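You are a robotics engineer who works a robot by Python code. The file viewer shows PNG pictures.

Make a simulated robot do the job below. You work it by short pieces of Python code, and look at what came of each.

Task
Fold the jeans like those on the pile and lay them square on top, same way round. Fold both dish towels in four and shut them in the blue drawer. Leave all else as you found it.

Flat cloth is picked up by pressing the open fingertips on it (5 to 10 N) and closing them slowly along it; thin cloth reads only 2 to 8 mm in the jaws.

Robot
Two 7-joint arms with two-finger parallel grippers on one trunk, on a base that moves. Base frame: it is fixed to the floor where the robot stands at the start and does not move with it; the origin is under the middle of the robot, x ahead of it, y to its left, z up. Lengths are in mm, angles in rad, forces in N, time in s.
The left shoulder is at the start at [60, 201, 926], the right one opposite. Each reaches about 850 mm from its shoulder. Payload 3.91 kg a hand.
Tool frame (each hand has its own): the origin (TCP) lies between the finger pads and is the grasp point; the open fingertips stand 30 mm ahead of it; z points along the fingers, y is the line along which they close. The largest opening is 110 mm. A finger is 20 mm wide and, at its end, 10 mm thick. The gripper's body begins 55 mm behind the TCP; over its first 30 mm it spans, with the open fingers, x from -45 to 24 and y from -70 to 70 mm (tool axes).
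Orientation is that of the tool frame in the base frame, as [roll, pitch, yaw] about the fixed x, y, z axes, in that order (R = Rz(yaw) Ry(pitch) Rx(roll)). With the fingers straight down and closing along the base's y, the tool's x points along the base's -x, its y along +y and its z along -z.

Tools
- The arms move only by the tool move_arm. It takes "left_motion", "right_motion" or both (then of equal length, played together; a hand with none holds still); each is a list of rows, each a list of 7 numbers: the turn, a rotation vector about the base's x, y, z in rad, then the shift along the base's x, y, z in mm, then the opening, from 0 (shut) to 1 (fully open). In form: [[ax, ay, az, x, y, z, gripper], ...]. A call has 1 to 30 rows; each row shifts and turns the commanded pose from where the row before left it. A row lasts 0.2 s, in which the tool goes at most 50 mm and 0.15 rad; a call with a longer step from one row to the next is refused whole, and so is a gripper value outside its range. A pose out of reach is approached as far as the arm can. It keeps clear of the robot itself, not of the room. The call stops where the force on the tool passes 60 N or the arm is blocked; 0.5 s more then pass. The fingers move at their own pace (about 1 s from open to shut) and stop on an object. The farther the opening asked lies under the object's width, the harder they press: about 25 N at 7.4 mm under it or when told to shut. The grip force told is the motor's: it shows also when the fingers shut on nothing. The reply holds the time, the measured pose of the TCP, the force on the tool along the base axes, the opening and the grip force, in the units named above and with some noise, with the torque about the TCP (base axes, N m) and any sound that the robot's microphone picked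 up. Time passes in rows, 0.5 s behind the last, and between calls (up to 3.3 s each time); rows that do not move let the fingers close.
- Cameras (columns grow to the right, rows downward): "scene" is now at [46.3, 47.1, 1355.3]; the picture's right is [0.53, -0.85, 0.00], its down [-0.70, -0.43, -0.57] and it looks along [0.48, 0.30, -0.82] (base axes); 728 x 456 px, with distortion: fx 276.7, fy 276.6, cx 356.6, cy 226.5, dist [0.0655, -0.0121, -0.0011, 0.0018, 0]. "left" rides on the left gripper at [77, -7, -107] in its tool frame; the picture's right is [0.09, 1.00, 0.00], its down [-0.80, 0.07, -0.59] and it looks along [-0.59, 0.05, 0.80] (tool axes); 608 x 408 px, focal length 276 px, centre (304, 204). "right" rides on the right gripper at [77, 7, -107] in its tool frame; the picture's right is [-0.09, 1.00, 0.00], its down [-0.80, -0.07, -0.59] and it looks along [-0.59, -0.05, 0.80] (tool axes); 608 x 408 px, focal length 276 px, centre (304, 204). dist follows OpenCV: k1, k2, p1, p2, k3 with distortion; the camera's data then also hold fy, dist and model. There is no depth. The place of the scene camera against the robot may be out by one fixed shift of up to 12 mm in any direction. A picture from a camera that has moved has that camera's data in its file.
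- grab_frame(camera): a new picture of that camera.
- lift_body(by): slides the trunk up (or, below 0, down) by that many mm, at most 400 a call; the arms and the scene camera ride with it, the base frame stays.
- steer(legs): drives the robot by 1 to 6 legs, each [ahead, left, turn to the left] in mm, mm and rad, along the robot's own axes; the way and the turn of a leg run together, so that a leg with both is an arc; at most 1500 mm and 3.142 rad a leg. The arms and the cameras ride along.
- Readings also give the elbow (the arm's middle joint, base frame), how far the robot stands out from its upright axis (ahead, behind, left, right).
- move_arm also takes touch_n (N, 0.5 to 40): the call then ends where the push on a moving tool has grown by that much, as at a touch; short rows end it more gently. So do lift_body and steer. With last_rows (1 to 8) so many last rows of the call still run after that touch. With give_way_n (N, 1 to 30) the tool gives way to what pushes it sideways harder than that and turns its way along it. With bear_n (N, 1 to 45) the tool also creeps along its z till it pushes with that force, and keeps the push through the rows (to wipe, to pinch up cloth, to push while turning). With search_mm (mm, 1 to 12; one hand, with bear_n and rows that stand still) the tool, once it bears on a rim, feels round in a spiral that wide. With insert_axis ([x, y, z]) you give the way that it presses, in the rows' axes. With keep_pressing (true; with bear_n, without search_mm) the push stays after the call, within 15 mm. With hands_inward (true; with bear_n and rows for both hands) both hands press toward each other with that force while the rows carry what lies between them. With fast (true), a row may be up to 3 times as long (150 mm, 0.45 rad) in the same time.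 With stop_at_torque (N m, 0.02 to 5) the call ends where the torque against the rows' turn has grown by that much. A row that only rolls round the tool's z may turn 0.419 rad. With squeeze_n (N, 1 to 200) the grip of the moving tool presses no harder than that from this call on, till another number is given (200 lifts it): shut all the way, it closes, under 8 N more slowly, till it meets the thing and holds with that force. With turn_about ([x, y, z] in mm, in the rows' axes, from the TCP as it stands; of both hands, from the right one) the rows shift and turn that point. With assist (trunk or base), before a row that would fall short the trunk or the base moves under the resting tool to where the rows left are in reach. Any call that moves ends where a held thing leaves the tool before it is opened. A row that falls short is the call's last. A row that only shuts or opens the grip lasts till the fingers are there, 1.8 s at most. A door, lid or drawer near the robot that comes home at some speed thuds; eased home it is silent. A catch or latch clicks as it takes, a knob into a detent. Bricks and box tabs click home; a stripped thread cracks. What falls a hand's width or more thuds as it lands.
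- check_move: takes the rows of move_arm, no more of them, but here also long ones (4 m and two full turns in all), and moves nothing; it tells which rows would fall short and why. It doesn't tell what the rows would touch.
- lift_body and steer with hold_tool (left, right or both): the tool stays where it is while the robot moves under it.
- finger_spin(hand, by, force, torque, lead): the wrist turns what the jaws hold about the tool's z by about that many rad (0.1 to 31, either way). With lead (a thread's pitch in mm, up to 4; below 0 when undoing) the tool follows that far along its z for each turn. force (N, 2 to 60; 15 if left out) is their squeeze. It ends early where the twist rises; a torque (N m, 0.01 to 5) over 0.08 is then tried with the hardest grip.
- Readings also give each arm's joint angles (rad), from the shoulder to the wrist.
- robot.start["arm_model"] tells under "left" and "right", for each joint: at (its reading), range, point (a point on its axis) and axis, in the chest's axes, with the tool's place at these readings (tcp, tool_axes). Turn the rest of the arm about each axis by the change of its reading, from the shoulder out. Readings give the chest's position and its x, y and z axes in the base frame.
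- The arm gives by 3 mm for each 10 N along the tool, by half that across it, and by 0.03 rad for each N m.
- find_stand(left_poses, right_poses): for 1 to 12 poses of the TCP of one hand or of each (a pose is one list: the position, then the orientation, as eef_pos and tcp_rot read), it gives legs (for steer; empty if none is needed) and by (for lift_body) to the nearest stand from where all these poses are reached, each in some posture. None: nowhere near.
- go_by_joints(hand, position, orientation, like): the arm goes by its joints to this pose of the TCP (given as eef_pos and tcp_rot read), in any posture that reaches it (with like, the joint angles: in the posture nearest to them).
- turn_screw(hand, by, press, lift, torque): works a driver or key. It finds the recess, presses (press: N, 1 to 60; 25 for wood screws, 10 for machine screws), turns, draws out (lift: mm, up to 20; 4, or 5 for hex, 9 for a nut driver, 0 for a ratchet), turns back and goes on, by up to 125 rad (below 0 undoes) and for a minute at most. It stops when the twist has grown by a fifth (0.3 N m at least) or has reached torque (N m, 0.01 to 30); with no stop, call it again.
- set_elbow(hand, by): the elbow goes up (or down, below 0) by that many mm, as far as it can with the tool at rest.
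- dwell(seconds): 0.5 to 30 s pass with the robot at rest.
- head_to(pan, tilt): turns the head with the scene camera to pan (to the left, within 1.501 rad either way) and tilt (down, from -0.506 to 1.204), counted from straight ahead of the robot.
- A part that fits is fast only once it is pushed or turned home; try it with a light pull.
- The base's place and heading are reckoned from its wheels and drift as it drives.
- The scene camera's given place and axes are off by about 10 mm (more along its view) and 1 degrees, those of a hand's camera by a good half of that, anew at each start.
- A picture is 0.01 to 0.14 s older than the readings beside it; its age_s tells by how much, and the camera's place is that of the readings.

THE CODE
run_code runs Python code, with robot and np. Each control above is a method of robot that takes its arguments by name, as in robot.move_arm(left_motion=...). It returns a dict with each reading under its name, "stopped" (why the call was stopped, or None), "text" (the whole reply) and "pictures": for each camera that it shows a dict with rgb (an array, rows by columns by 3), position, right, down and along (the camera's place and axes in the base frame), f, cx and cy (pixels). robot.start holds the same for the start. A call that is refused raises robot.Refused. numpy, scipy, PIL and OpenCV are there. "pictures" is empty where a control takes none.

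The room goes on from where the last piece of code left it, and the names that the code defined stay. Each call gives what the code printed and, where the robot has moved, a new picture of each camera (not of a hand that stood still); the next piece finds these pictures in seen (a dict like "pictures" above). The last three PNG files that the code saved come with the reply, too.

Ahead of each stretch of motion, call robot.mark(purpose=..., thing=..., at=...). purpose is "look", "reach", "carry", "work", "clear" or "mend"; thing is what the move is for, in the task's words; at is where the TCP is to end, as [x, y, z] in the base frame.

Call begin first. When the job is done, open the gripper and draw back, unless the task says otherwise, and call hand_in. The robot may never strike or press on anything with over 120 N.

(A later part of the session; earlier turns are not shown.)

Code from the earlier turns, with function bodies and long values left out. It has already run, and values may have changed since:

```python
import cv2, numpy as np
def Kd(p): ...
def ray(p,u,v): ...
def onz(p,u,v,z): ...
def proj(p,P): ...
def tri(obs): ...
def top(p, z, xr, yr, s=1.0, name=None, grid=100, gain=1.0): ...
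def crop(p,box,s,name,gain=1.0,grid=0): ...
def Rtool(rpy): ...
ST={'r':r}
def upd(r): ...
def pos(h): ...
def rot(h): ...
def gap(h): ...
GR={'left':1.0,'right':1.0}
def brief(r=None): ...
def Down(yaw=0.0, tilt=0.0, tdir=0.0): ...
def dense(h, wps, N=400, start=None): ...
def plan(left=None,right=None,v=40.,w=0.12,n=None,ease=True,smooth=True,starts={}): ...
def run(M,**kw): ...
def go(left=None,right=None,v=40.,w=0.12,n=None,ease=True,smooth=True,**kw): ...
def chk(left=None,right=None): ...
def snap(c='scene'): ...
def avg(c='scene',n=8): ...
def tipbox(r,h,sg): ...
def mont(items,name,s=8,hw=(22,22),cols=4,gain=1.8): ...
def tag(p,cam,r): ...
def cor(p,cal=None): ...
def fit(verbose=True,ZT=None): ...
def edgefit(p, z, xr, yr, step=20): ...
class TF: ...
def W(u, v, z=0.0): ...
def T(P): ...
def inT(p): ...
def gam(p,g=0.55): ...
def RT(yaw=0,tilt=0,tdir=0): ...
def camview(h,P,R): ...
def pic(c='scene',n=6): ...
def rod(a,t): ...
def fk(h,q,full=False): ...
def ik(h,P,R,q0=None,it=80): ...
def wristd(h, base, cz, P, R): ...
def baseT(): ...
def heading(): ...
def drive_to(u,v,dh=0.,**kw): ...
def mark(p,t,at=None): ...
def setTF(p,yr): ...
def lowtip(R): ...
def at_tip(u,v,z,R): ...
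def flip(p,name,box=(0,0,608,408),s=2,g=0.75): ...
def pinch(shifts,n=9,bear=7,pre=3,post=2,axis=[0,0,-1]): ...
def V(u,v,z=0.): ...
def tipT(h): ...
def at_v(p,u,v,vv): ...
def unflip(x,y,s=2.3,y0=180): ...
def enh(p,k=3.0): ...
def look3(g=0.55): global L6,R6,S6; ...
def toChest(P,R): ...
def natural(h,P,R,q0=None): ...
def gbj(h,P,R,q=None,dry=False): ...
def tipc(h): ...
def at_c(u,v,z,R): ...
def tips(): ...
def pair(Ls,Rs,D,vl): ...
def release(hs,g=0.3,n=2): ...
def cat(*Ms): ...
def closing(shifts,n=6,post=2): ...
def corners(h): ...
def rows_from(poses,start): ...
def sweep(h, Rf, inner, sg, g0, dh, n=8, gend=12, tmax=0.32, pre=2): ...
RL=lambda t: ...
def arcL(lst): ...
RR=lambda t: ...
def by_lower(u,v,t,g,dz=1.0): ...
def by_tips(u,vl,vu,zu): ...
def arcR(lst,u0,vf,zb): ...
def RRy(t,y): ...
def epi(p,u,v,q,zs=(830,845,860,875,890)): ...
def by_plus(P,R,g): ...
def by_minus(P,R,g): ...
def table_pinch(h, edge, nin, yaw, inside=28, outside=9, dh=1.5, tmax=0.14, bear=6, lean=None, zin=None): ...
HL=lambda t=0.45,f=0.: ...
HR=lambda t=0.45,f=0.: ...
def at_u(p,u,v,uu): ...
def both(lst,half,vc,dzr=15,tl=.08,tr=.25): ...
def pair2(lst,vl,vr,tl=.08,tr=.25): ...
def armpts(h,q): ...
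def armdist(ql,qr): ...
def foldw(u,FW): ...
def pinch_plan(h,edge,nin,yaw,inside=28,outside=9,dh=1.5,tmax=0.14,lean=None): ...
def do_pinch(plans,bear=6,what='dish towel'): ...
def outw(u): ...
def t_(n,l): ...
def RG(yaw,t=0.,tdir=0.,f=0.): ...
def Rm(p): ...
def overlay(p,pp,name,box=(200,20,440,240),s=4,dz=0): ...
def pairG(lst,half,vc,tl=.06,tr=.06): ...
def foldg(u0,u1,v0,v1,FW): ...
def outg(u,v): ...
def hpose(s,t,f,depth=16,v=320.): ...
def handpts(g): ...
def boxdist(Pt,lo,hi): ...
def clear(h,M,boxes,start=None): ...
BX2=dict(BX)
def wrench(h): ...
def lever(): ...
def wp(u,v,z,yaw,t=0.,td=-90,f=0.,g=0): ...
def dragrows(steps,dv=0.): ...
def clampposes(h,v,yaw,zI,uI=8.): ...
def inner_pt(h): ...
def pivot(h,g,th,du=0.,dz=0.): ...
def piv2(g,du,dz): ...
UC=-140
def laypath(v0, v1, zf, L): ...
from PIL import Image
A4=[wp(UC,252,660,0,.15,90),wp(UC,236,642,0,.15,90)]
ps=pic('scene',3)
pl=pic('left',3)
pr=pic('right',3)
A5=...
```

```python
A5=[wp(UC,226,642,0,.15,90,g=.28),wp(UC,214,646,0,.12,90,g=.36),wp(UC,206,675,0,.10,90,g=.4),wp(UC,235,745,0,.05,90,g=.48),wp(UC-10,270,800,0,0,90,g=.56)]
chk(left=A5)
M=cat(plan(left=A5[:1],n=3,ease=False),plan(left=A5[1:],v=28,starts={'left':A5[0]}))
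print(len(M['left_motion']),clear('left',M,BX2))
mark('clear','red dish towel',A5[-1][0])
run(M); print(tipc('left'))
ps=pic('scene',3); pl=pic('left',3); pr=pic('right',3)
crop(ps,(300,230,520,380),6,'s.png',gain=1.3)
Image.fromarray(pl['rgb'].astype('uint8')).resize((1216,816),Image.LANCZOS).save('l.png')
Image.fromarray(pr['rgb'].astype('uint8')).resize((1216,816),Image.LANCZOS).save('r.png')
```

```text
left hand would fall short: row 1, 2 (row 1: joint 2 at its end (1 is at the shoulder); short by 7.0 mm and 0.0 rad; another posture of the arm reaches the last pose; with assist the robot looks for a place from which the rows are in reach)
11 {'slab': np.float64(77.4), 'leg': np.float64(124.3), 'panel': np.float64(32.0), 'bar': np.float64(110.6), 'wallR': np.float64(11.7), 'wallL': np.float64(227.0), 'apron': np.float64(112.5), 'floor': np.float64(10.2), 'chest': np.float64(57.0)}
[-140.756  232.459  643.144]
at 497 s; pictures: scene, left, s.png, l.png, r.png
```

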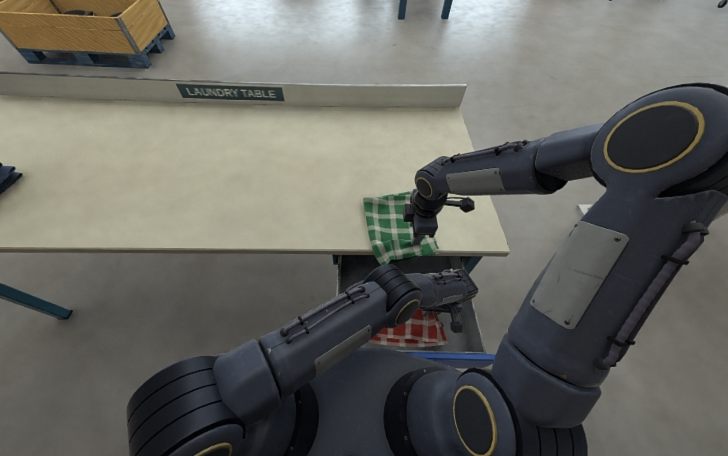

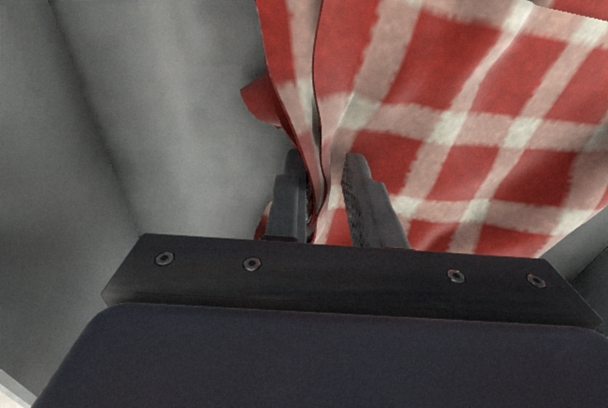

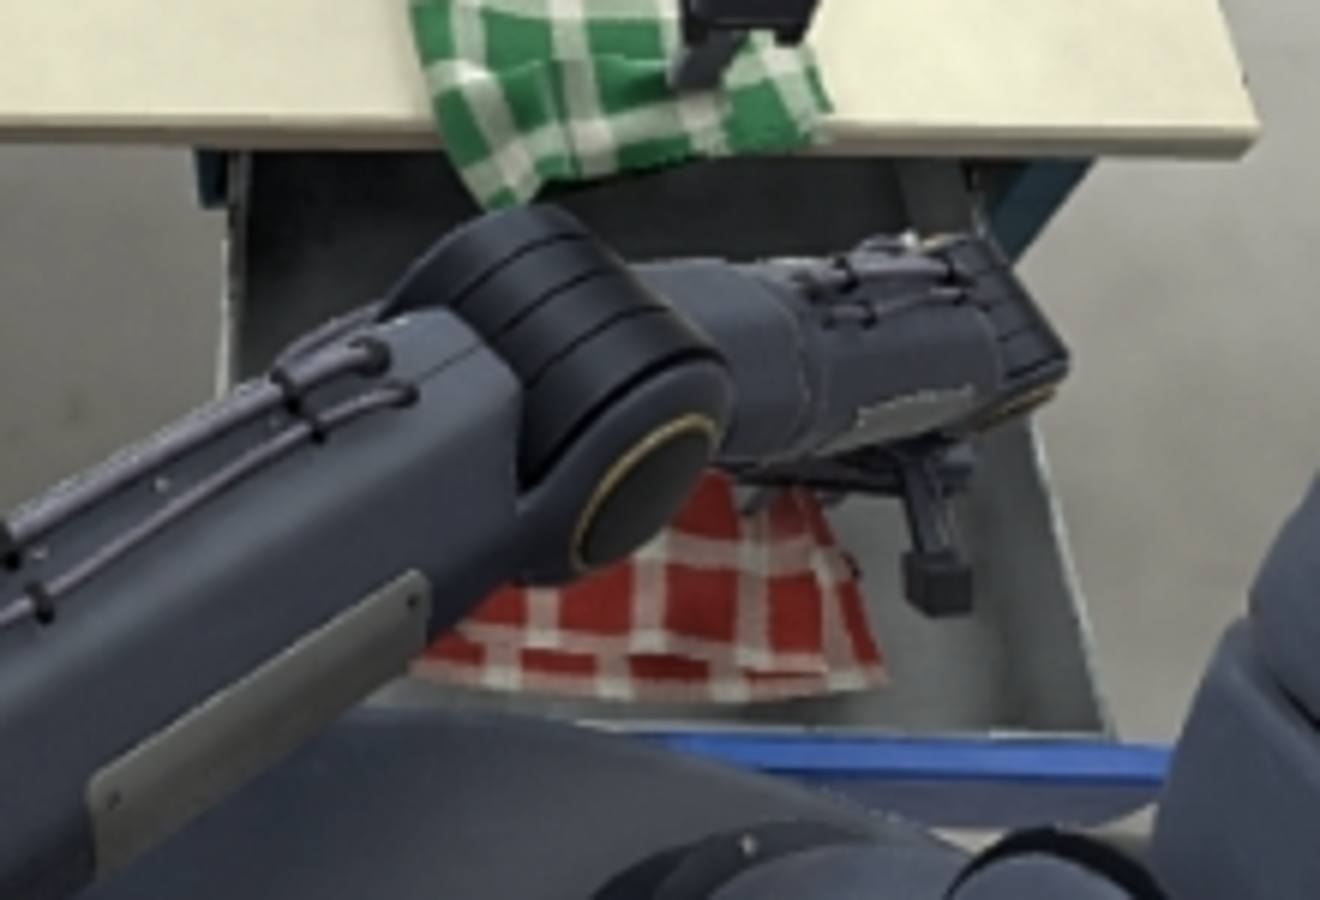

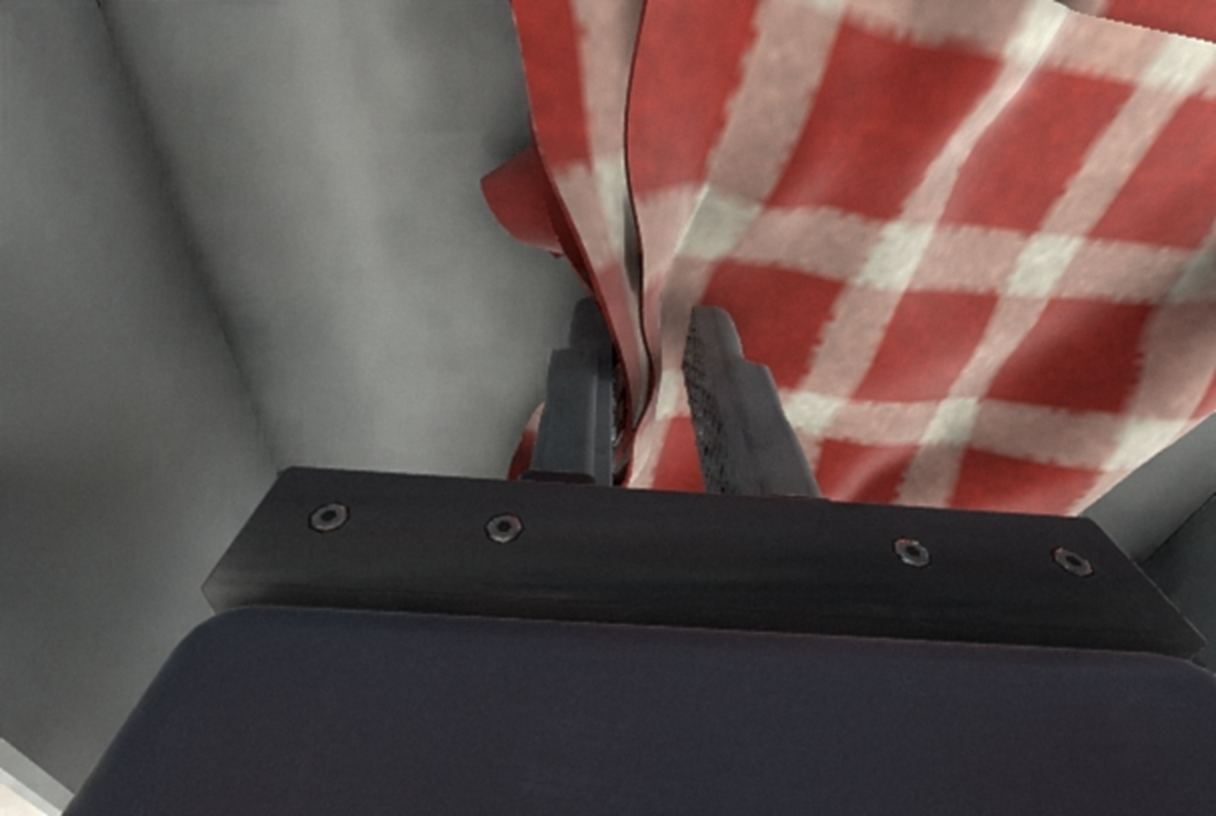

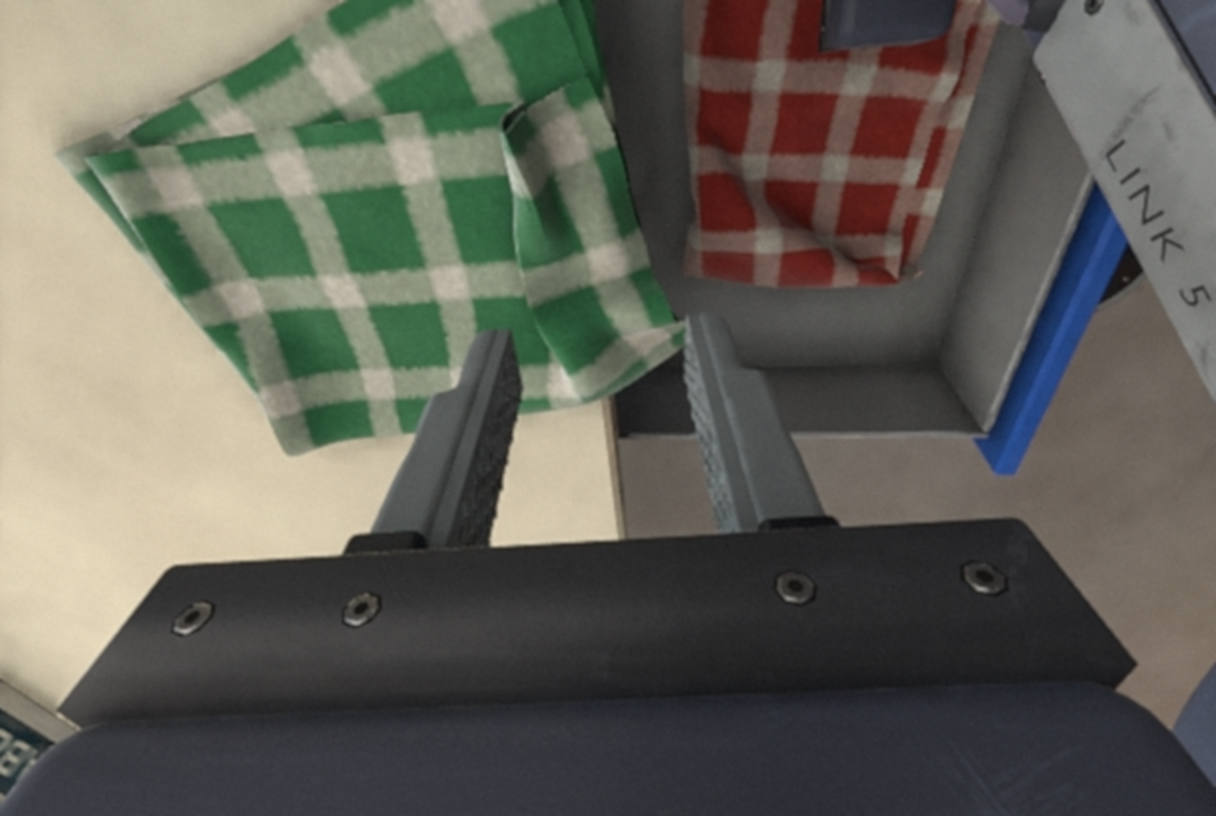

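```python
def ok(M):
    r=robot.check_move(**M); t=r['text'] if isinstance(r,dict) else r
    print(t); return 'every row is in reach' in t
print(ST['r']['stopped'],GR,gap('left'))
A5=[wp(UC,219,650,0,.08,90,g=.36),wp(UC,208,676,0,.04,90,g=.42),wp(UC,232,745,0,.02,90,g=.48),wp(UC-10,270,800,0,0,90,g=.56)]
GR['left']=gap('left')/110
M=plan(left=A5,v=24,w=.06)
print(len(M['left_motion']),clear('left',M,BX2))
if ok(M):
    mark('clear','red dish towel',A5[-1][0])
    run(M); print(tipc('left'))
    ps=pic('scene',3); pl=pic('left',3); pr=pic('right',3)
    crop(ps,(300,230,520,380),6,'s.png',gain=1.3)
    Image.fromarray(pl['rgb'].astype('uint8')).resize((1216,816),Image.LANCZOS).save('l.png')
    Image.fromarray(pr['rgb'].astype('uint8')).resize((1216,816),Image.LANCZOS).save('r.png')
```

```text
None {'left': 0.56, 'right': 0.4} 20.6
10 {'slab': np.float64(77.9), 'leg': np.float64(128.6), 'panel': np.float64(31.8), 'bar': np.float64(111.9), 'wallR': np.float64(20.6), 'wallL': np.float64(227.0), 'apron': np.float64(112.9), 'floor': np.float64(13.5), 'chest': np.float64(57.0)}
every row is in reach
[-149.566  270.672  800.5  ]
at 500 s; pictures: scene, left, s.png, l.png, r.png
```

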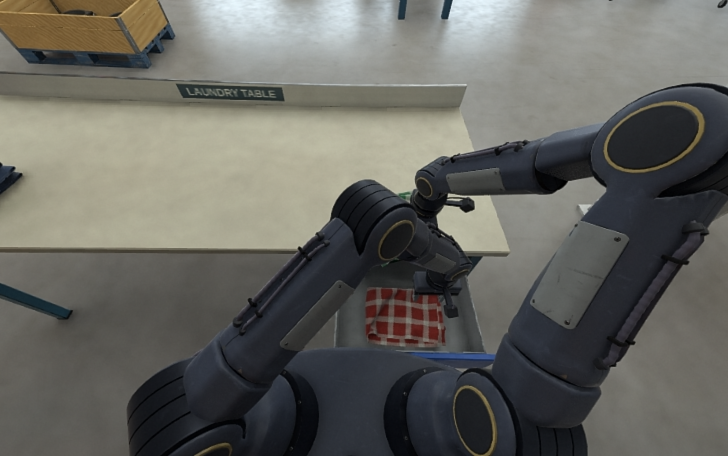

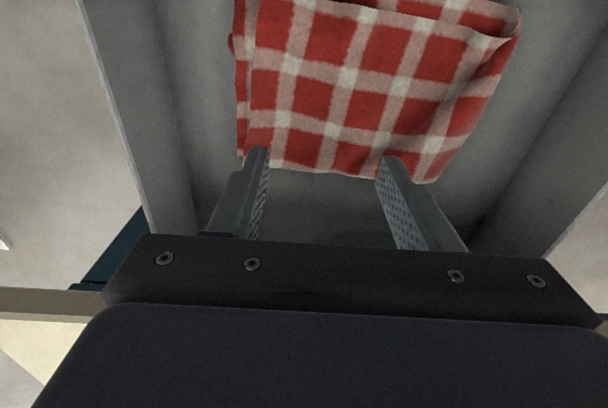

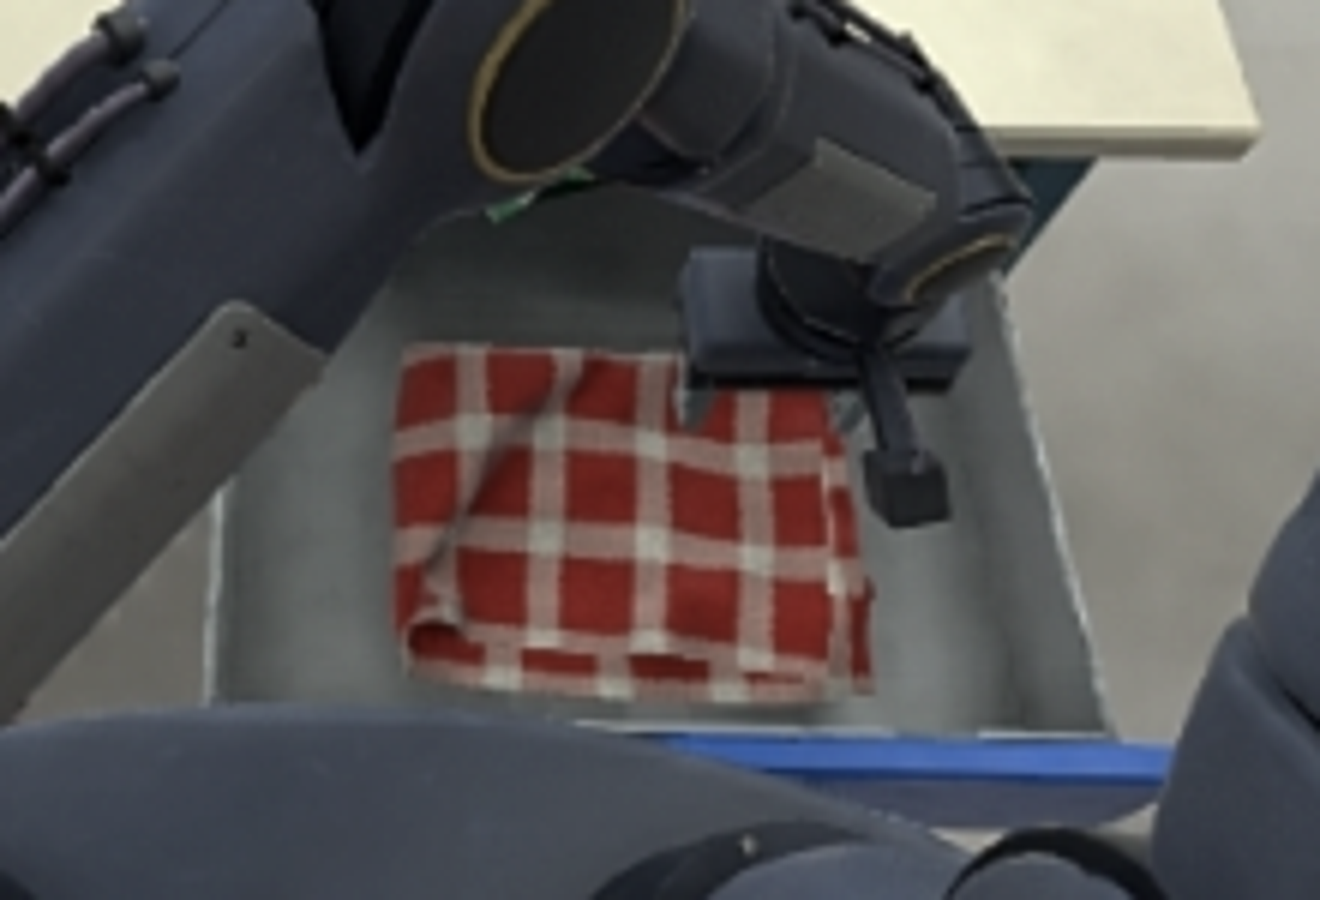

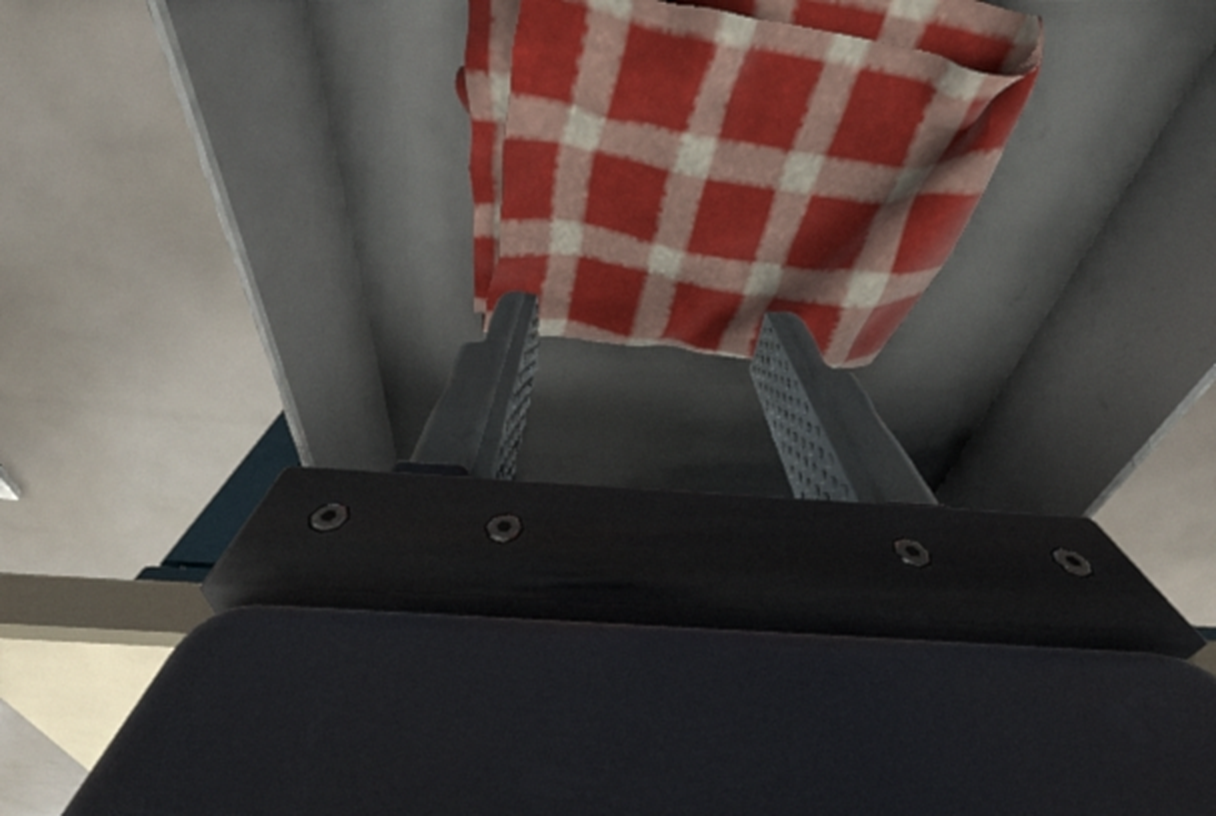

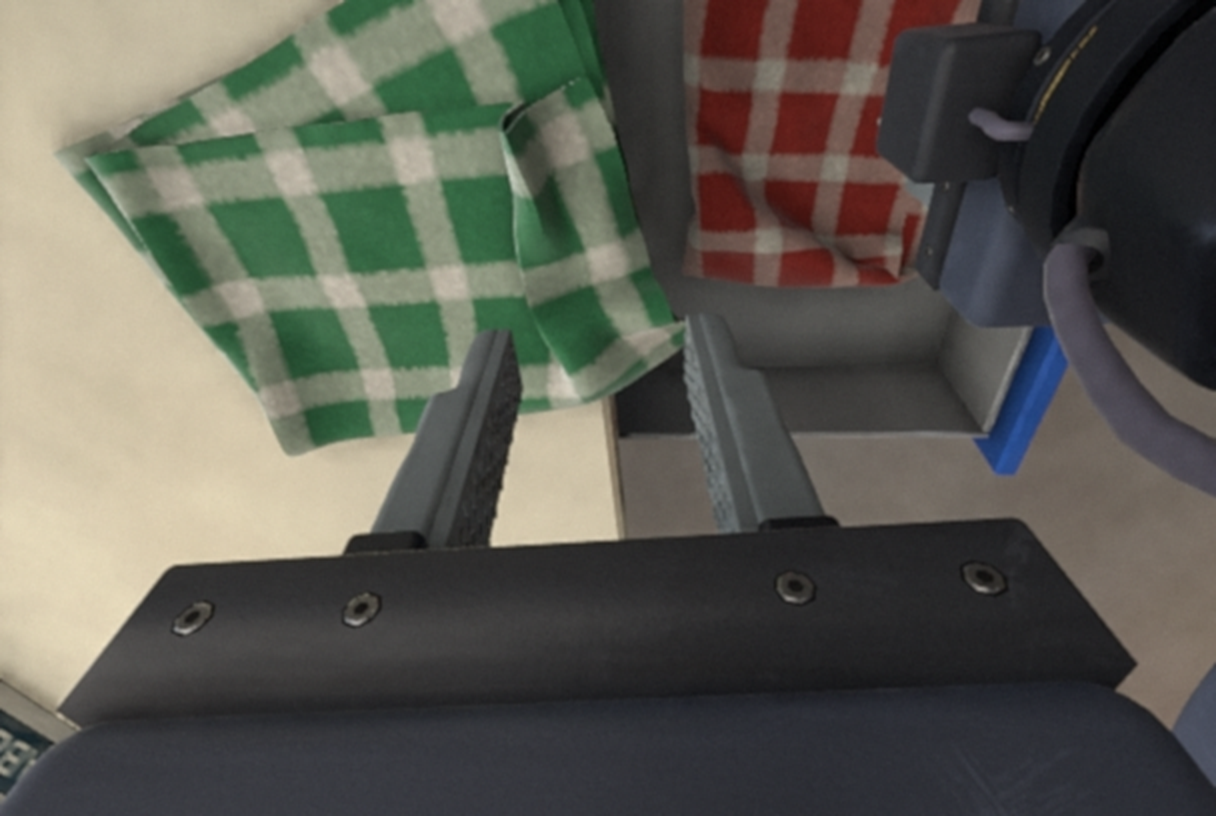

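```python
ps=pic('scene',10); pl=pic('left',10); pr=pic('right',10)
PS_red1,PL_red1,PR_red1=ps,pl,pr
top(inT(gam(ps,.7)),634,(-290,0),(130,520),3,'s.png',50)
top(inT(gam(pl,.7)),634,(-290,0),(130,520),3,'l.png',50)
crop(gam(pl,.7),(200,0,340,180),6,'r.png',grid=20)
```

```text
at 500 s; pictures: s.png, l.png, r.png
```

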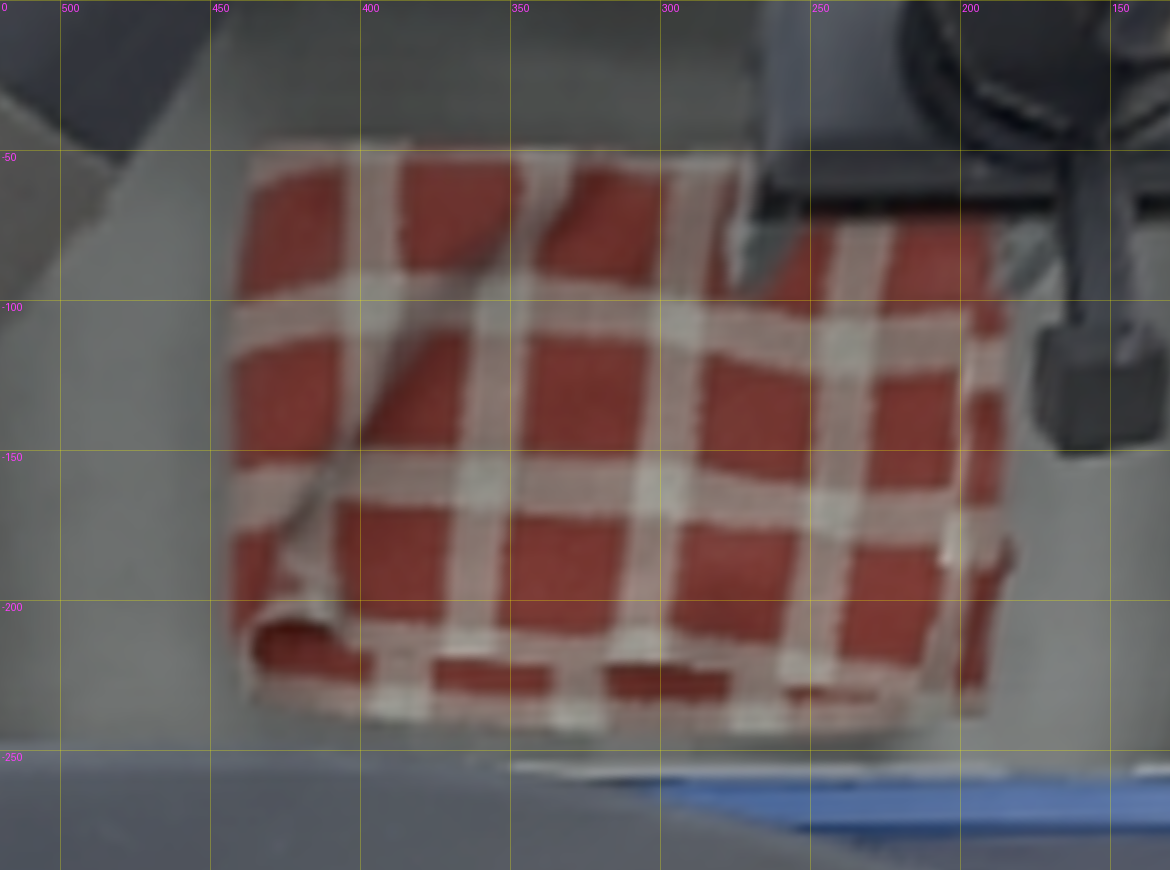

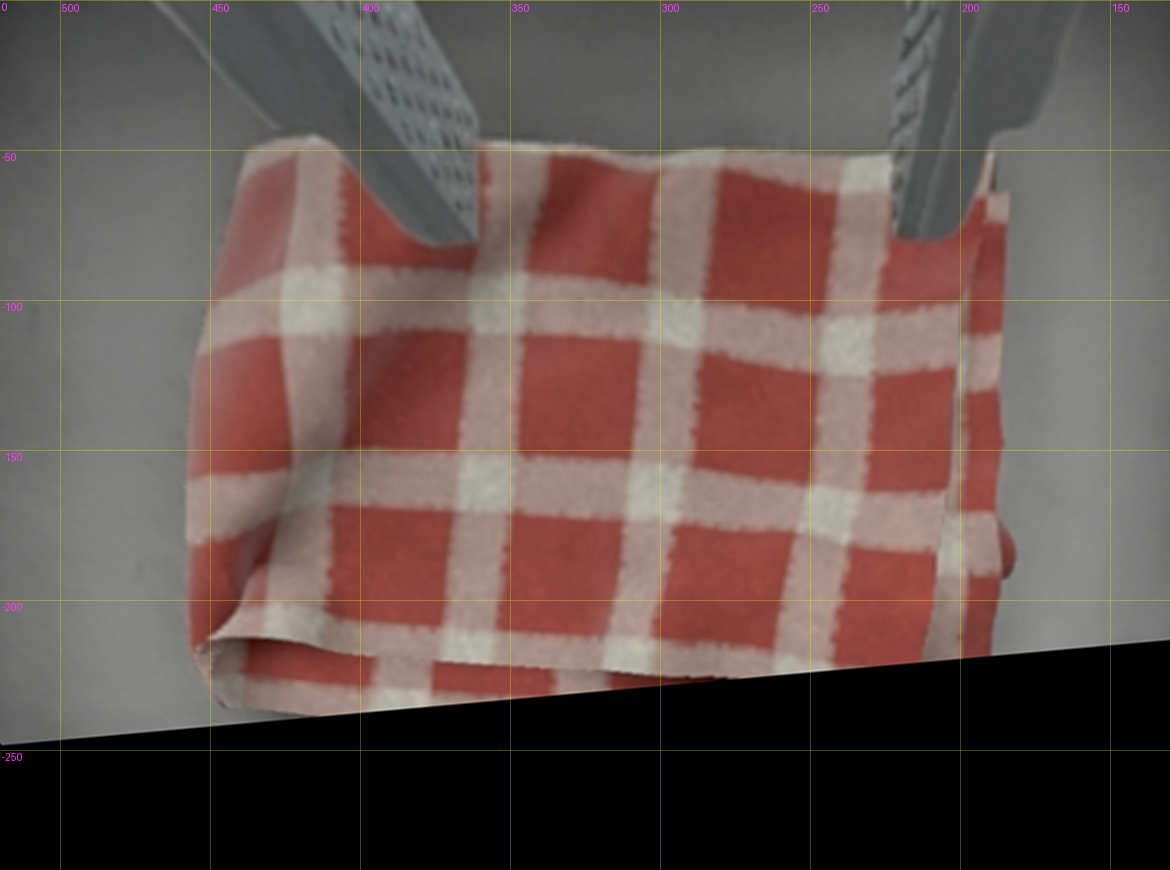

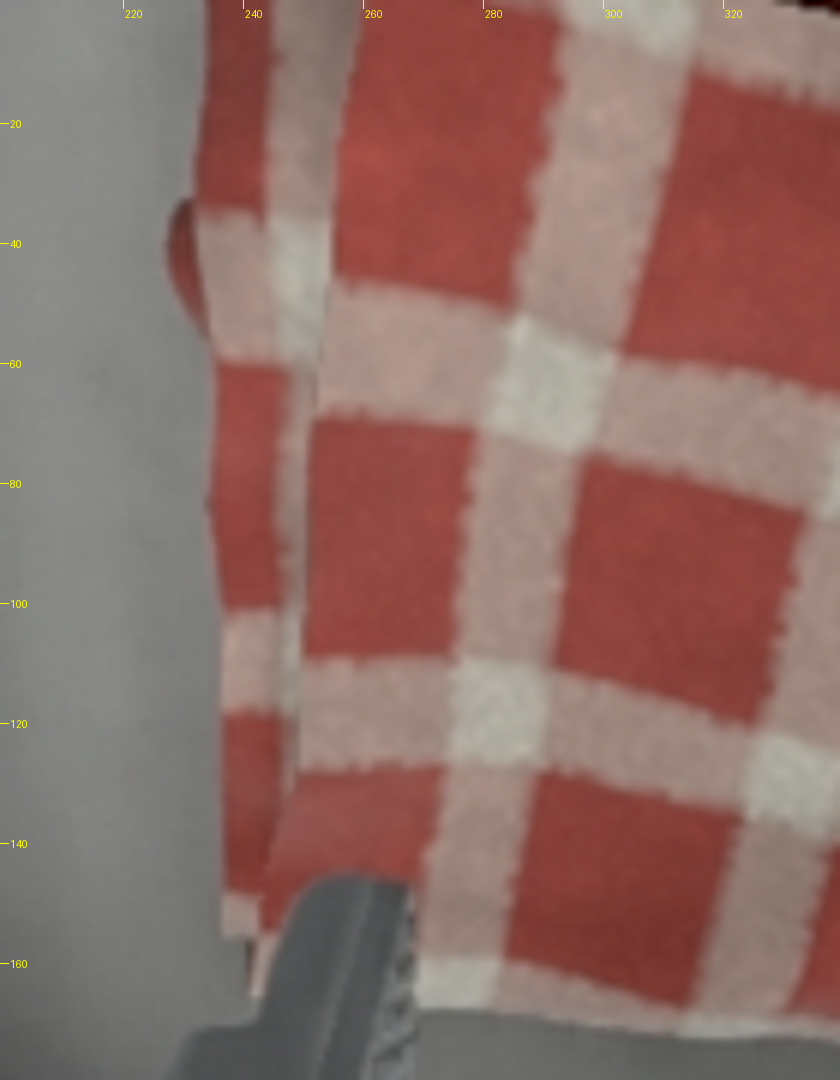

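```python
crop(gam(pl,.5),(150,120,608,290),3,'l.png',grid=20)
pT=inT(pl)
for xy in ((484,218),(470,235),(540,140),(195,225),(170,60)): print(xy,onz(pT,*xy,628).round(0))
```

```text
(484, 218) [  7. 536. 628.]
(470, 235) [ 41. 531. 628.]
(540, 140) [-115.  545.  628.]
(195, 225) [ 60. 114. 628.]
(170, 60) [-163.  121.  628.]
at 500 s; pictures: l.png
```

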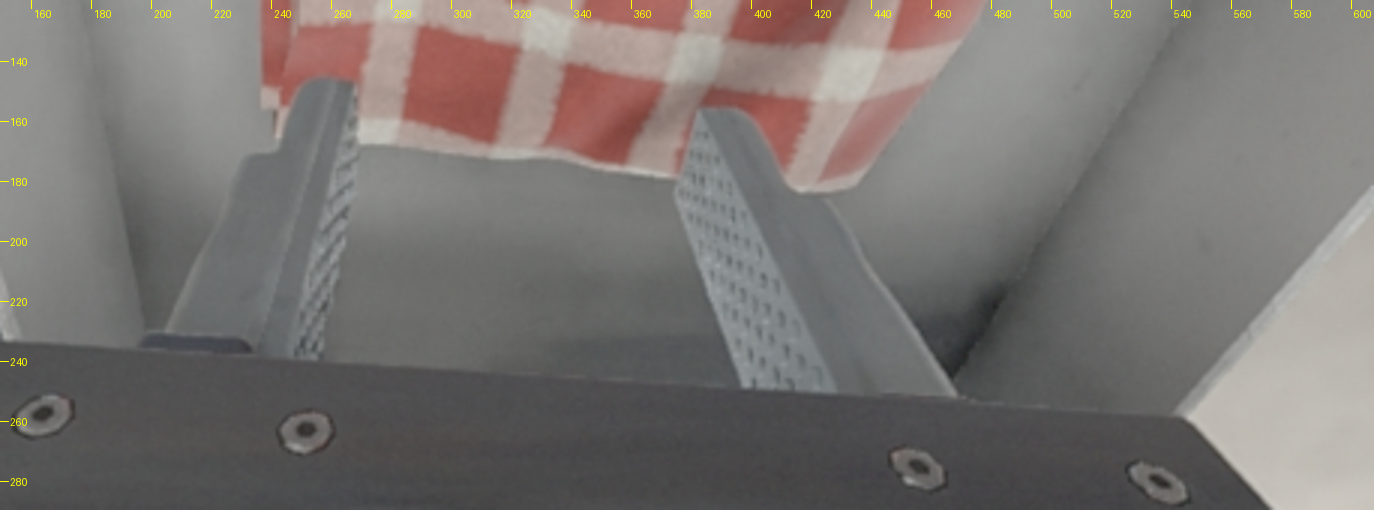

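```python
BX2['green']=((-57,218,795),(0,402,826))
B1=[wp(-136,292,715,0,.12,0,g=.62),wp(-130,298,655,0,.2,0,g=.62),wp(-130,298,640,0,.2,0,g=.62)]
M1=plan(left=B1,v=36)
print(len(M1['left_motion']),clear('left',M1,BX2))
dirv=np.array([76,42.]); st=np.array([3,6,10,12,13,13,12,10,6,2.]); st/=st.sum()
Mdrag={'left_motion':[[0,0,0,0,0,0,.62]]*2+[[0,0,0,*map(float,V(*(dirv*s),0)),.62] for s in st]}
Mall=cat(M1,{'left_motion':[[0,0,0,0,0,-6,.62]]},Mdrag)
print(clear('left',Mall,BX2)); ok(Mall)
```

```text
6 {'slab': np.float64(89.4), 'leg': np.float64(197.4), 'panel': np.float64(14.8), 'bar': np.float64(85.0), 'wallR': np.float64(107.0), 'wallL': np.float64(162.0), 'apron': np.float64(126.0), 'floor': np.float64(10.0), 'chest': np.float64(54.6), 'green': np.float64(32.4)}
{'slab': np.float64(20.6), 'leg': np.float64(196.2), 'panel': np.float64(14.4), 'bar': np.float64(82.0), 'wallR': np.float64(107.0), 'wallL': np.float64(120.0), 'apron': np.float64(51.1), 'floor': np.float64(4.0), 'chest': np.float64(54.6), 'green': np.float64(0.0)}
every row is in reach
at 500 s; pictures: scene
```

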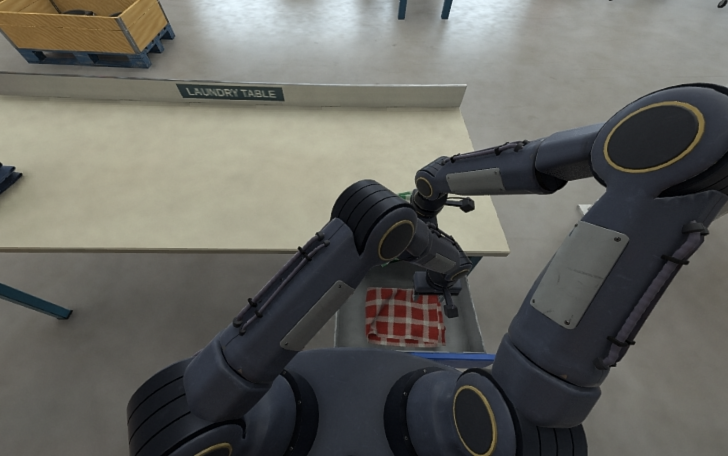

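```python
mark('mend','red dish towel',B1[-1][0])
run(M1); print(tipc('left'))
S0=(pos('left'),rot('left'),.62)
Md=plan(left=[wp(-56,340,640,0,.32,0,g=.62)],n=11)
Md={'left_motion':[[0,0,0,0,0,-2.5,.62],[0,0,0,0,0,-1.5,.62],[0,0,0,0,0,0,.62],[0,0,0,0,0,0,.62]]+Md['left_motion']}
print(clear('left',Md,BX2))
if ok(Md):
    mark('mend','red dish towel',wp(-56,340,634,0,.32,0)[0])
    run(Md,bear_n=4,insert_axis=[0,0,-1]); print(tipc('left')); brief()
    ps=pic('scene',6); pl=pic('left',3); pr=pic('right',3)
    crop(gam(ps,.7),(300,230,520,380),6,'s.png')
    Image.fromarray(pl['rgb'].astype('uint8')).resize((1216,816),Image.LANCZOS).save('l.png')
    Image.fromarray(pr['rgb'].astype('uint8')).resize((1216,816),Image.LANCZOS).save('r.png')
```

```text
[-130.713  298.044  639.175]
{'slab': np.float64(38.0), 'leg': np.float64(199.9), 'panel': np.float64(14.1), 'bar': np.float64(82.4), 'wallR': np.float64(107.4), 'wallL': np.float64(120.0), 'apron': np.float64(68.3), 'floor': np.float64(4.8), 'chest': np.float64(130.3), 'green': np.float64(0.0)}
every row is in reach
[-55.485 339.117 637.032]
t 505.0 stopped: None | base [-53.2, 527.8, -0.037] chest z 1144.3
  left [376.8, 361.8, 665.5] [-3.14, 0.321, 3.093] F [-2.4, -1.0, 4.3] gap 67.5 g 0.1 elb [203.0, 441.0, 1144.0]
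  right [413.2, 340.0, 978.5] [-3.042, 0.009, -1.62] F [-0.2, 0.4, 0.2] gap 45.4 g 0.0 elb [200.0, 222.0, 1400.0]
  >> left joints allow a turn about the tool's z of [4.887, -2.618]
at 505 s; pictures: scene, left, s.png, l.png, r.png
```

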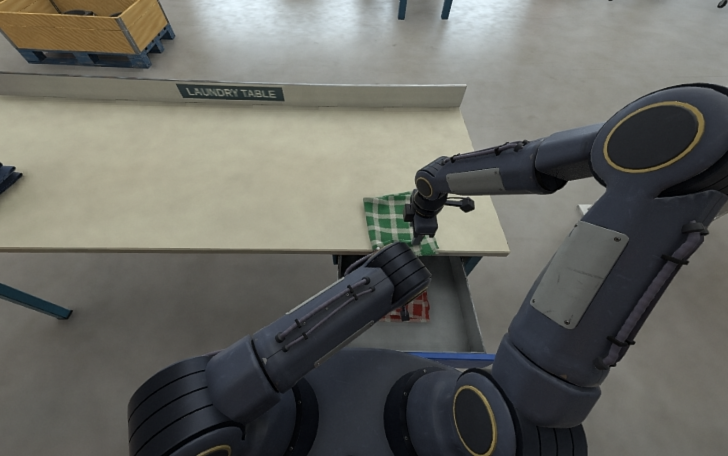

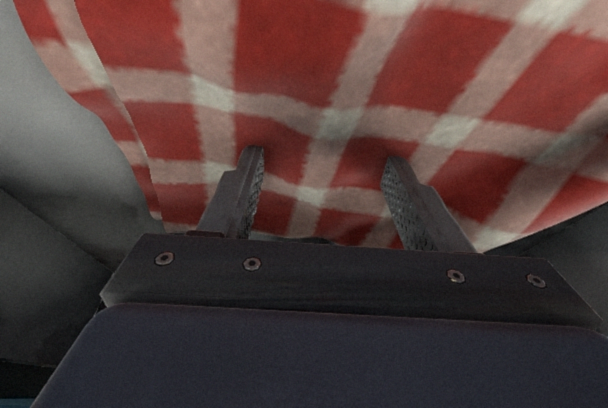

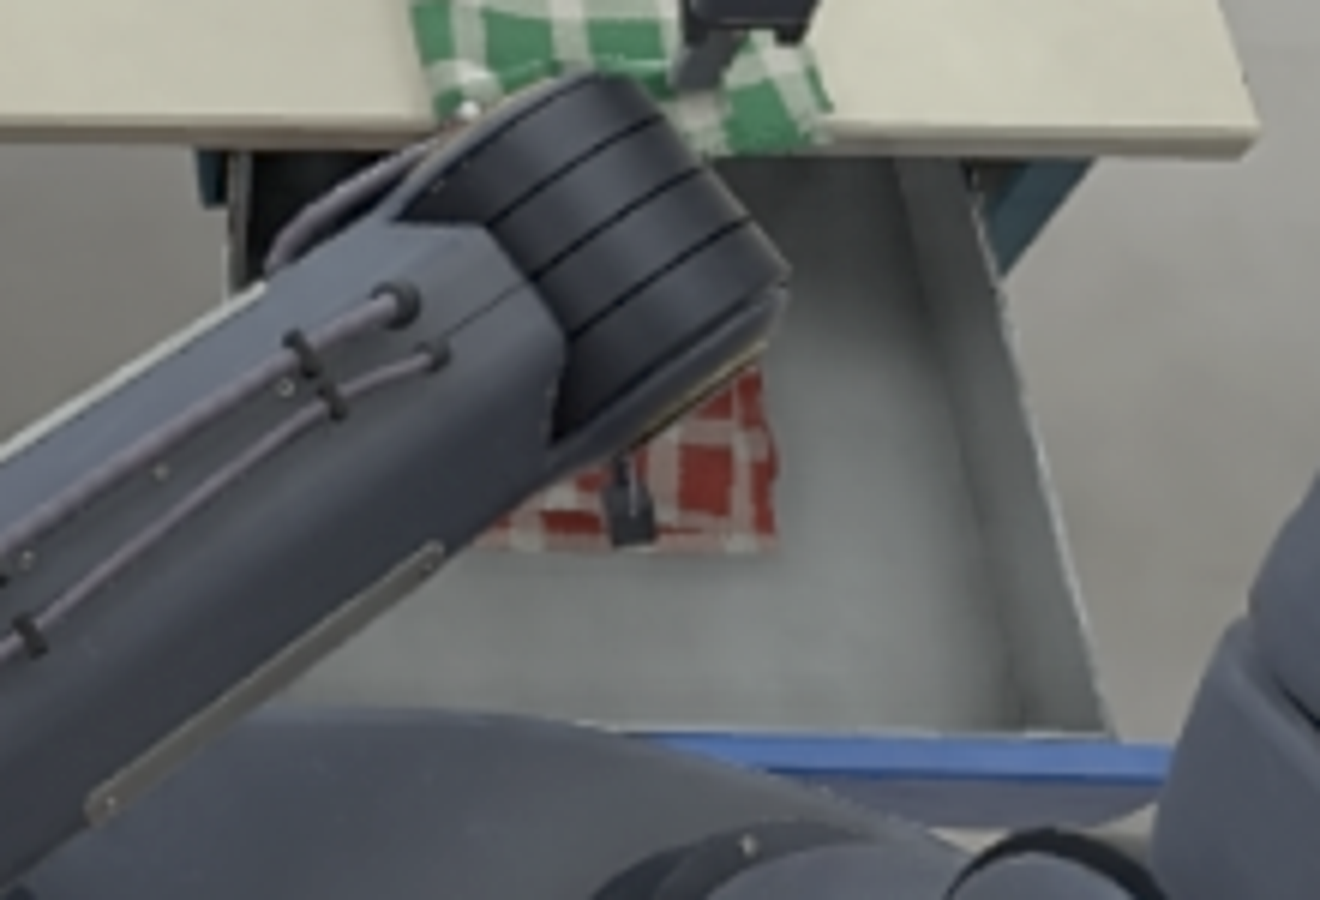

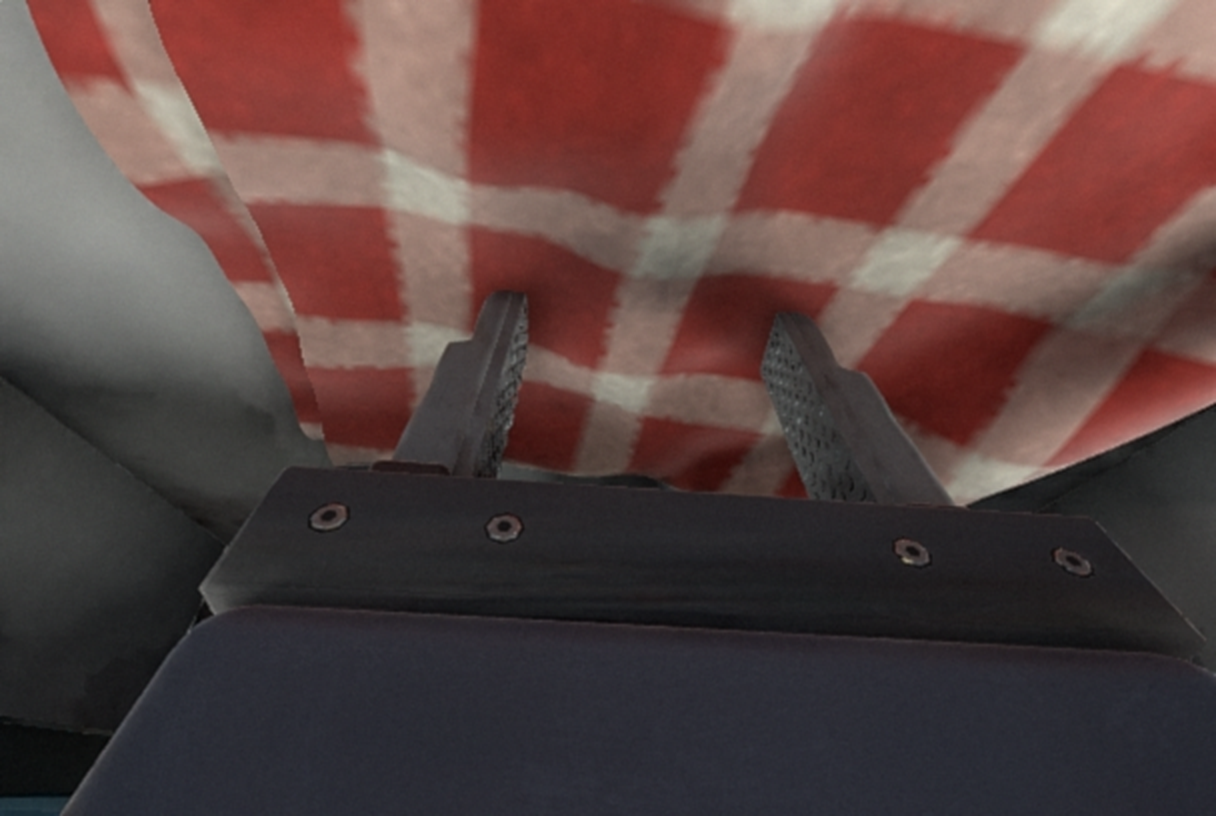

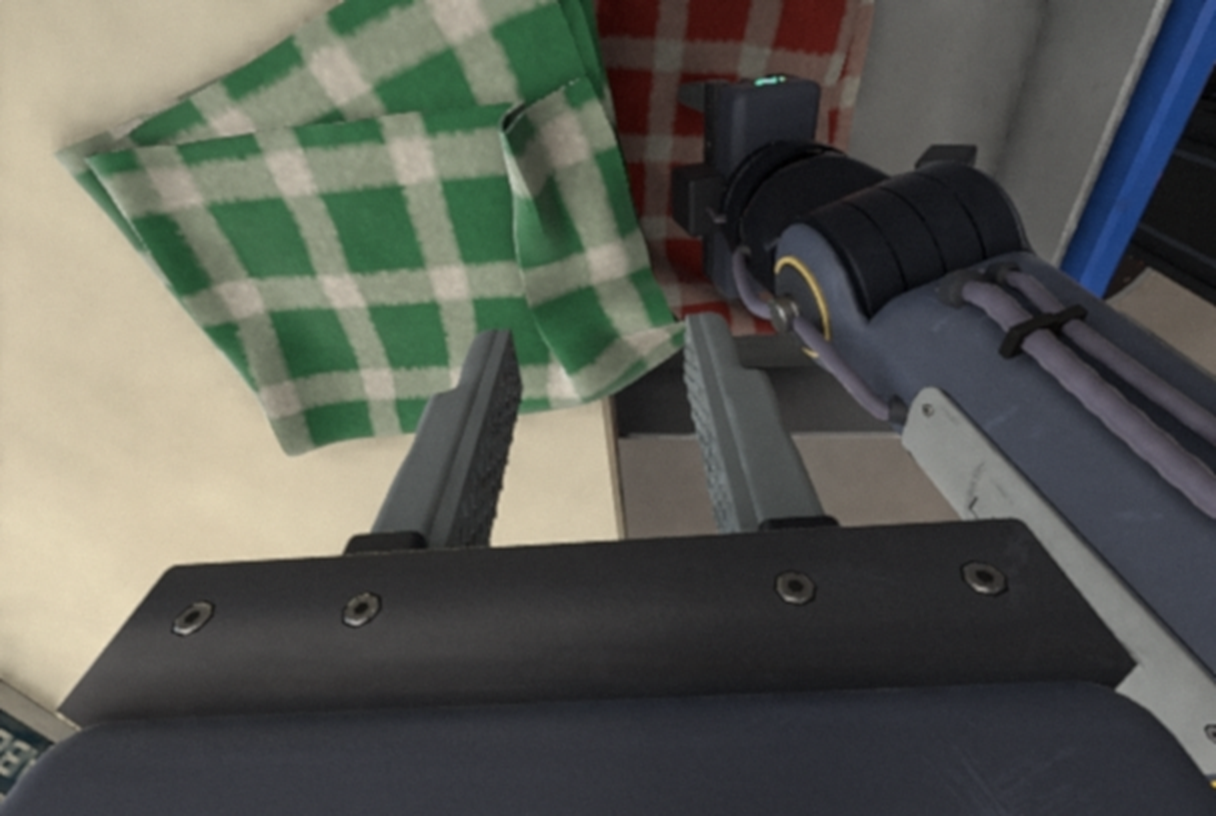

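```python
ps=pic('scene',16); pl=pic('left',10); pr=pic('right',10)
PS_red2,PL_red2,PR_red2=ps,pl,pr
top(inT(gam(ps,.7)),634,(-220,-20),(170,400),5,'s.png',50)
crop(gam(pl,.7),(0,0,260,250),4,'l.png',grid=20)
crop(gam(pr,.6),(290,0,470,120),7,'r.png',grid=20)
pT=inT(pl)
for xy in ((14,0),(35,50),(70,96),(97,114),(118,150),(150,210)): print(xy,onz(pT,*xy,632).round(0))
```

```text
(14, 0) [-123.  218.  632.]
(35, 50) [-105.  213.  632.]
(70, 96) [-84. 214. 632.]
(97, 114) [-75. 222. 632.]
(118, 150) [-50. 221. 632.]
(150, 210) [ 13. 216. 632.]
at 505 s; pictures: s.png, l.png, r.png
```

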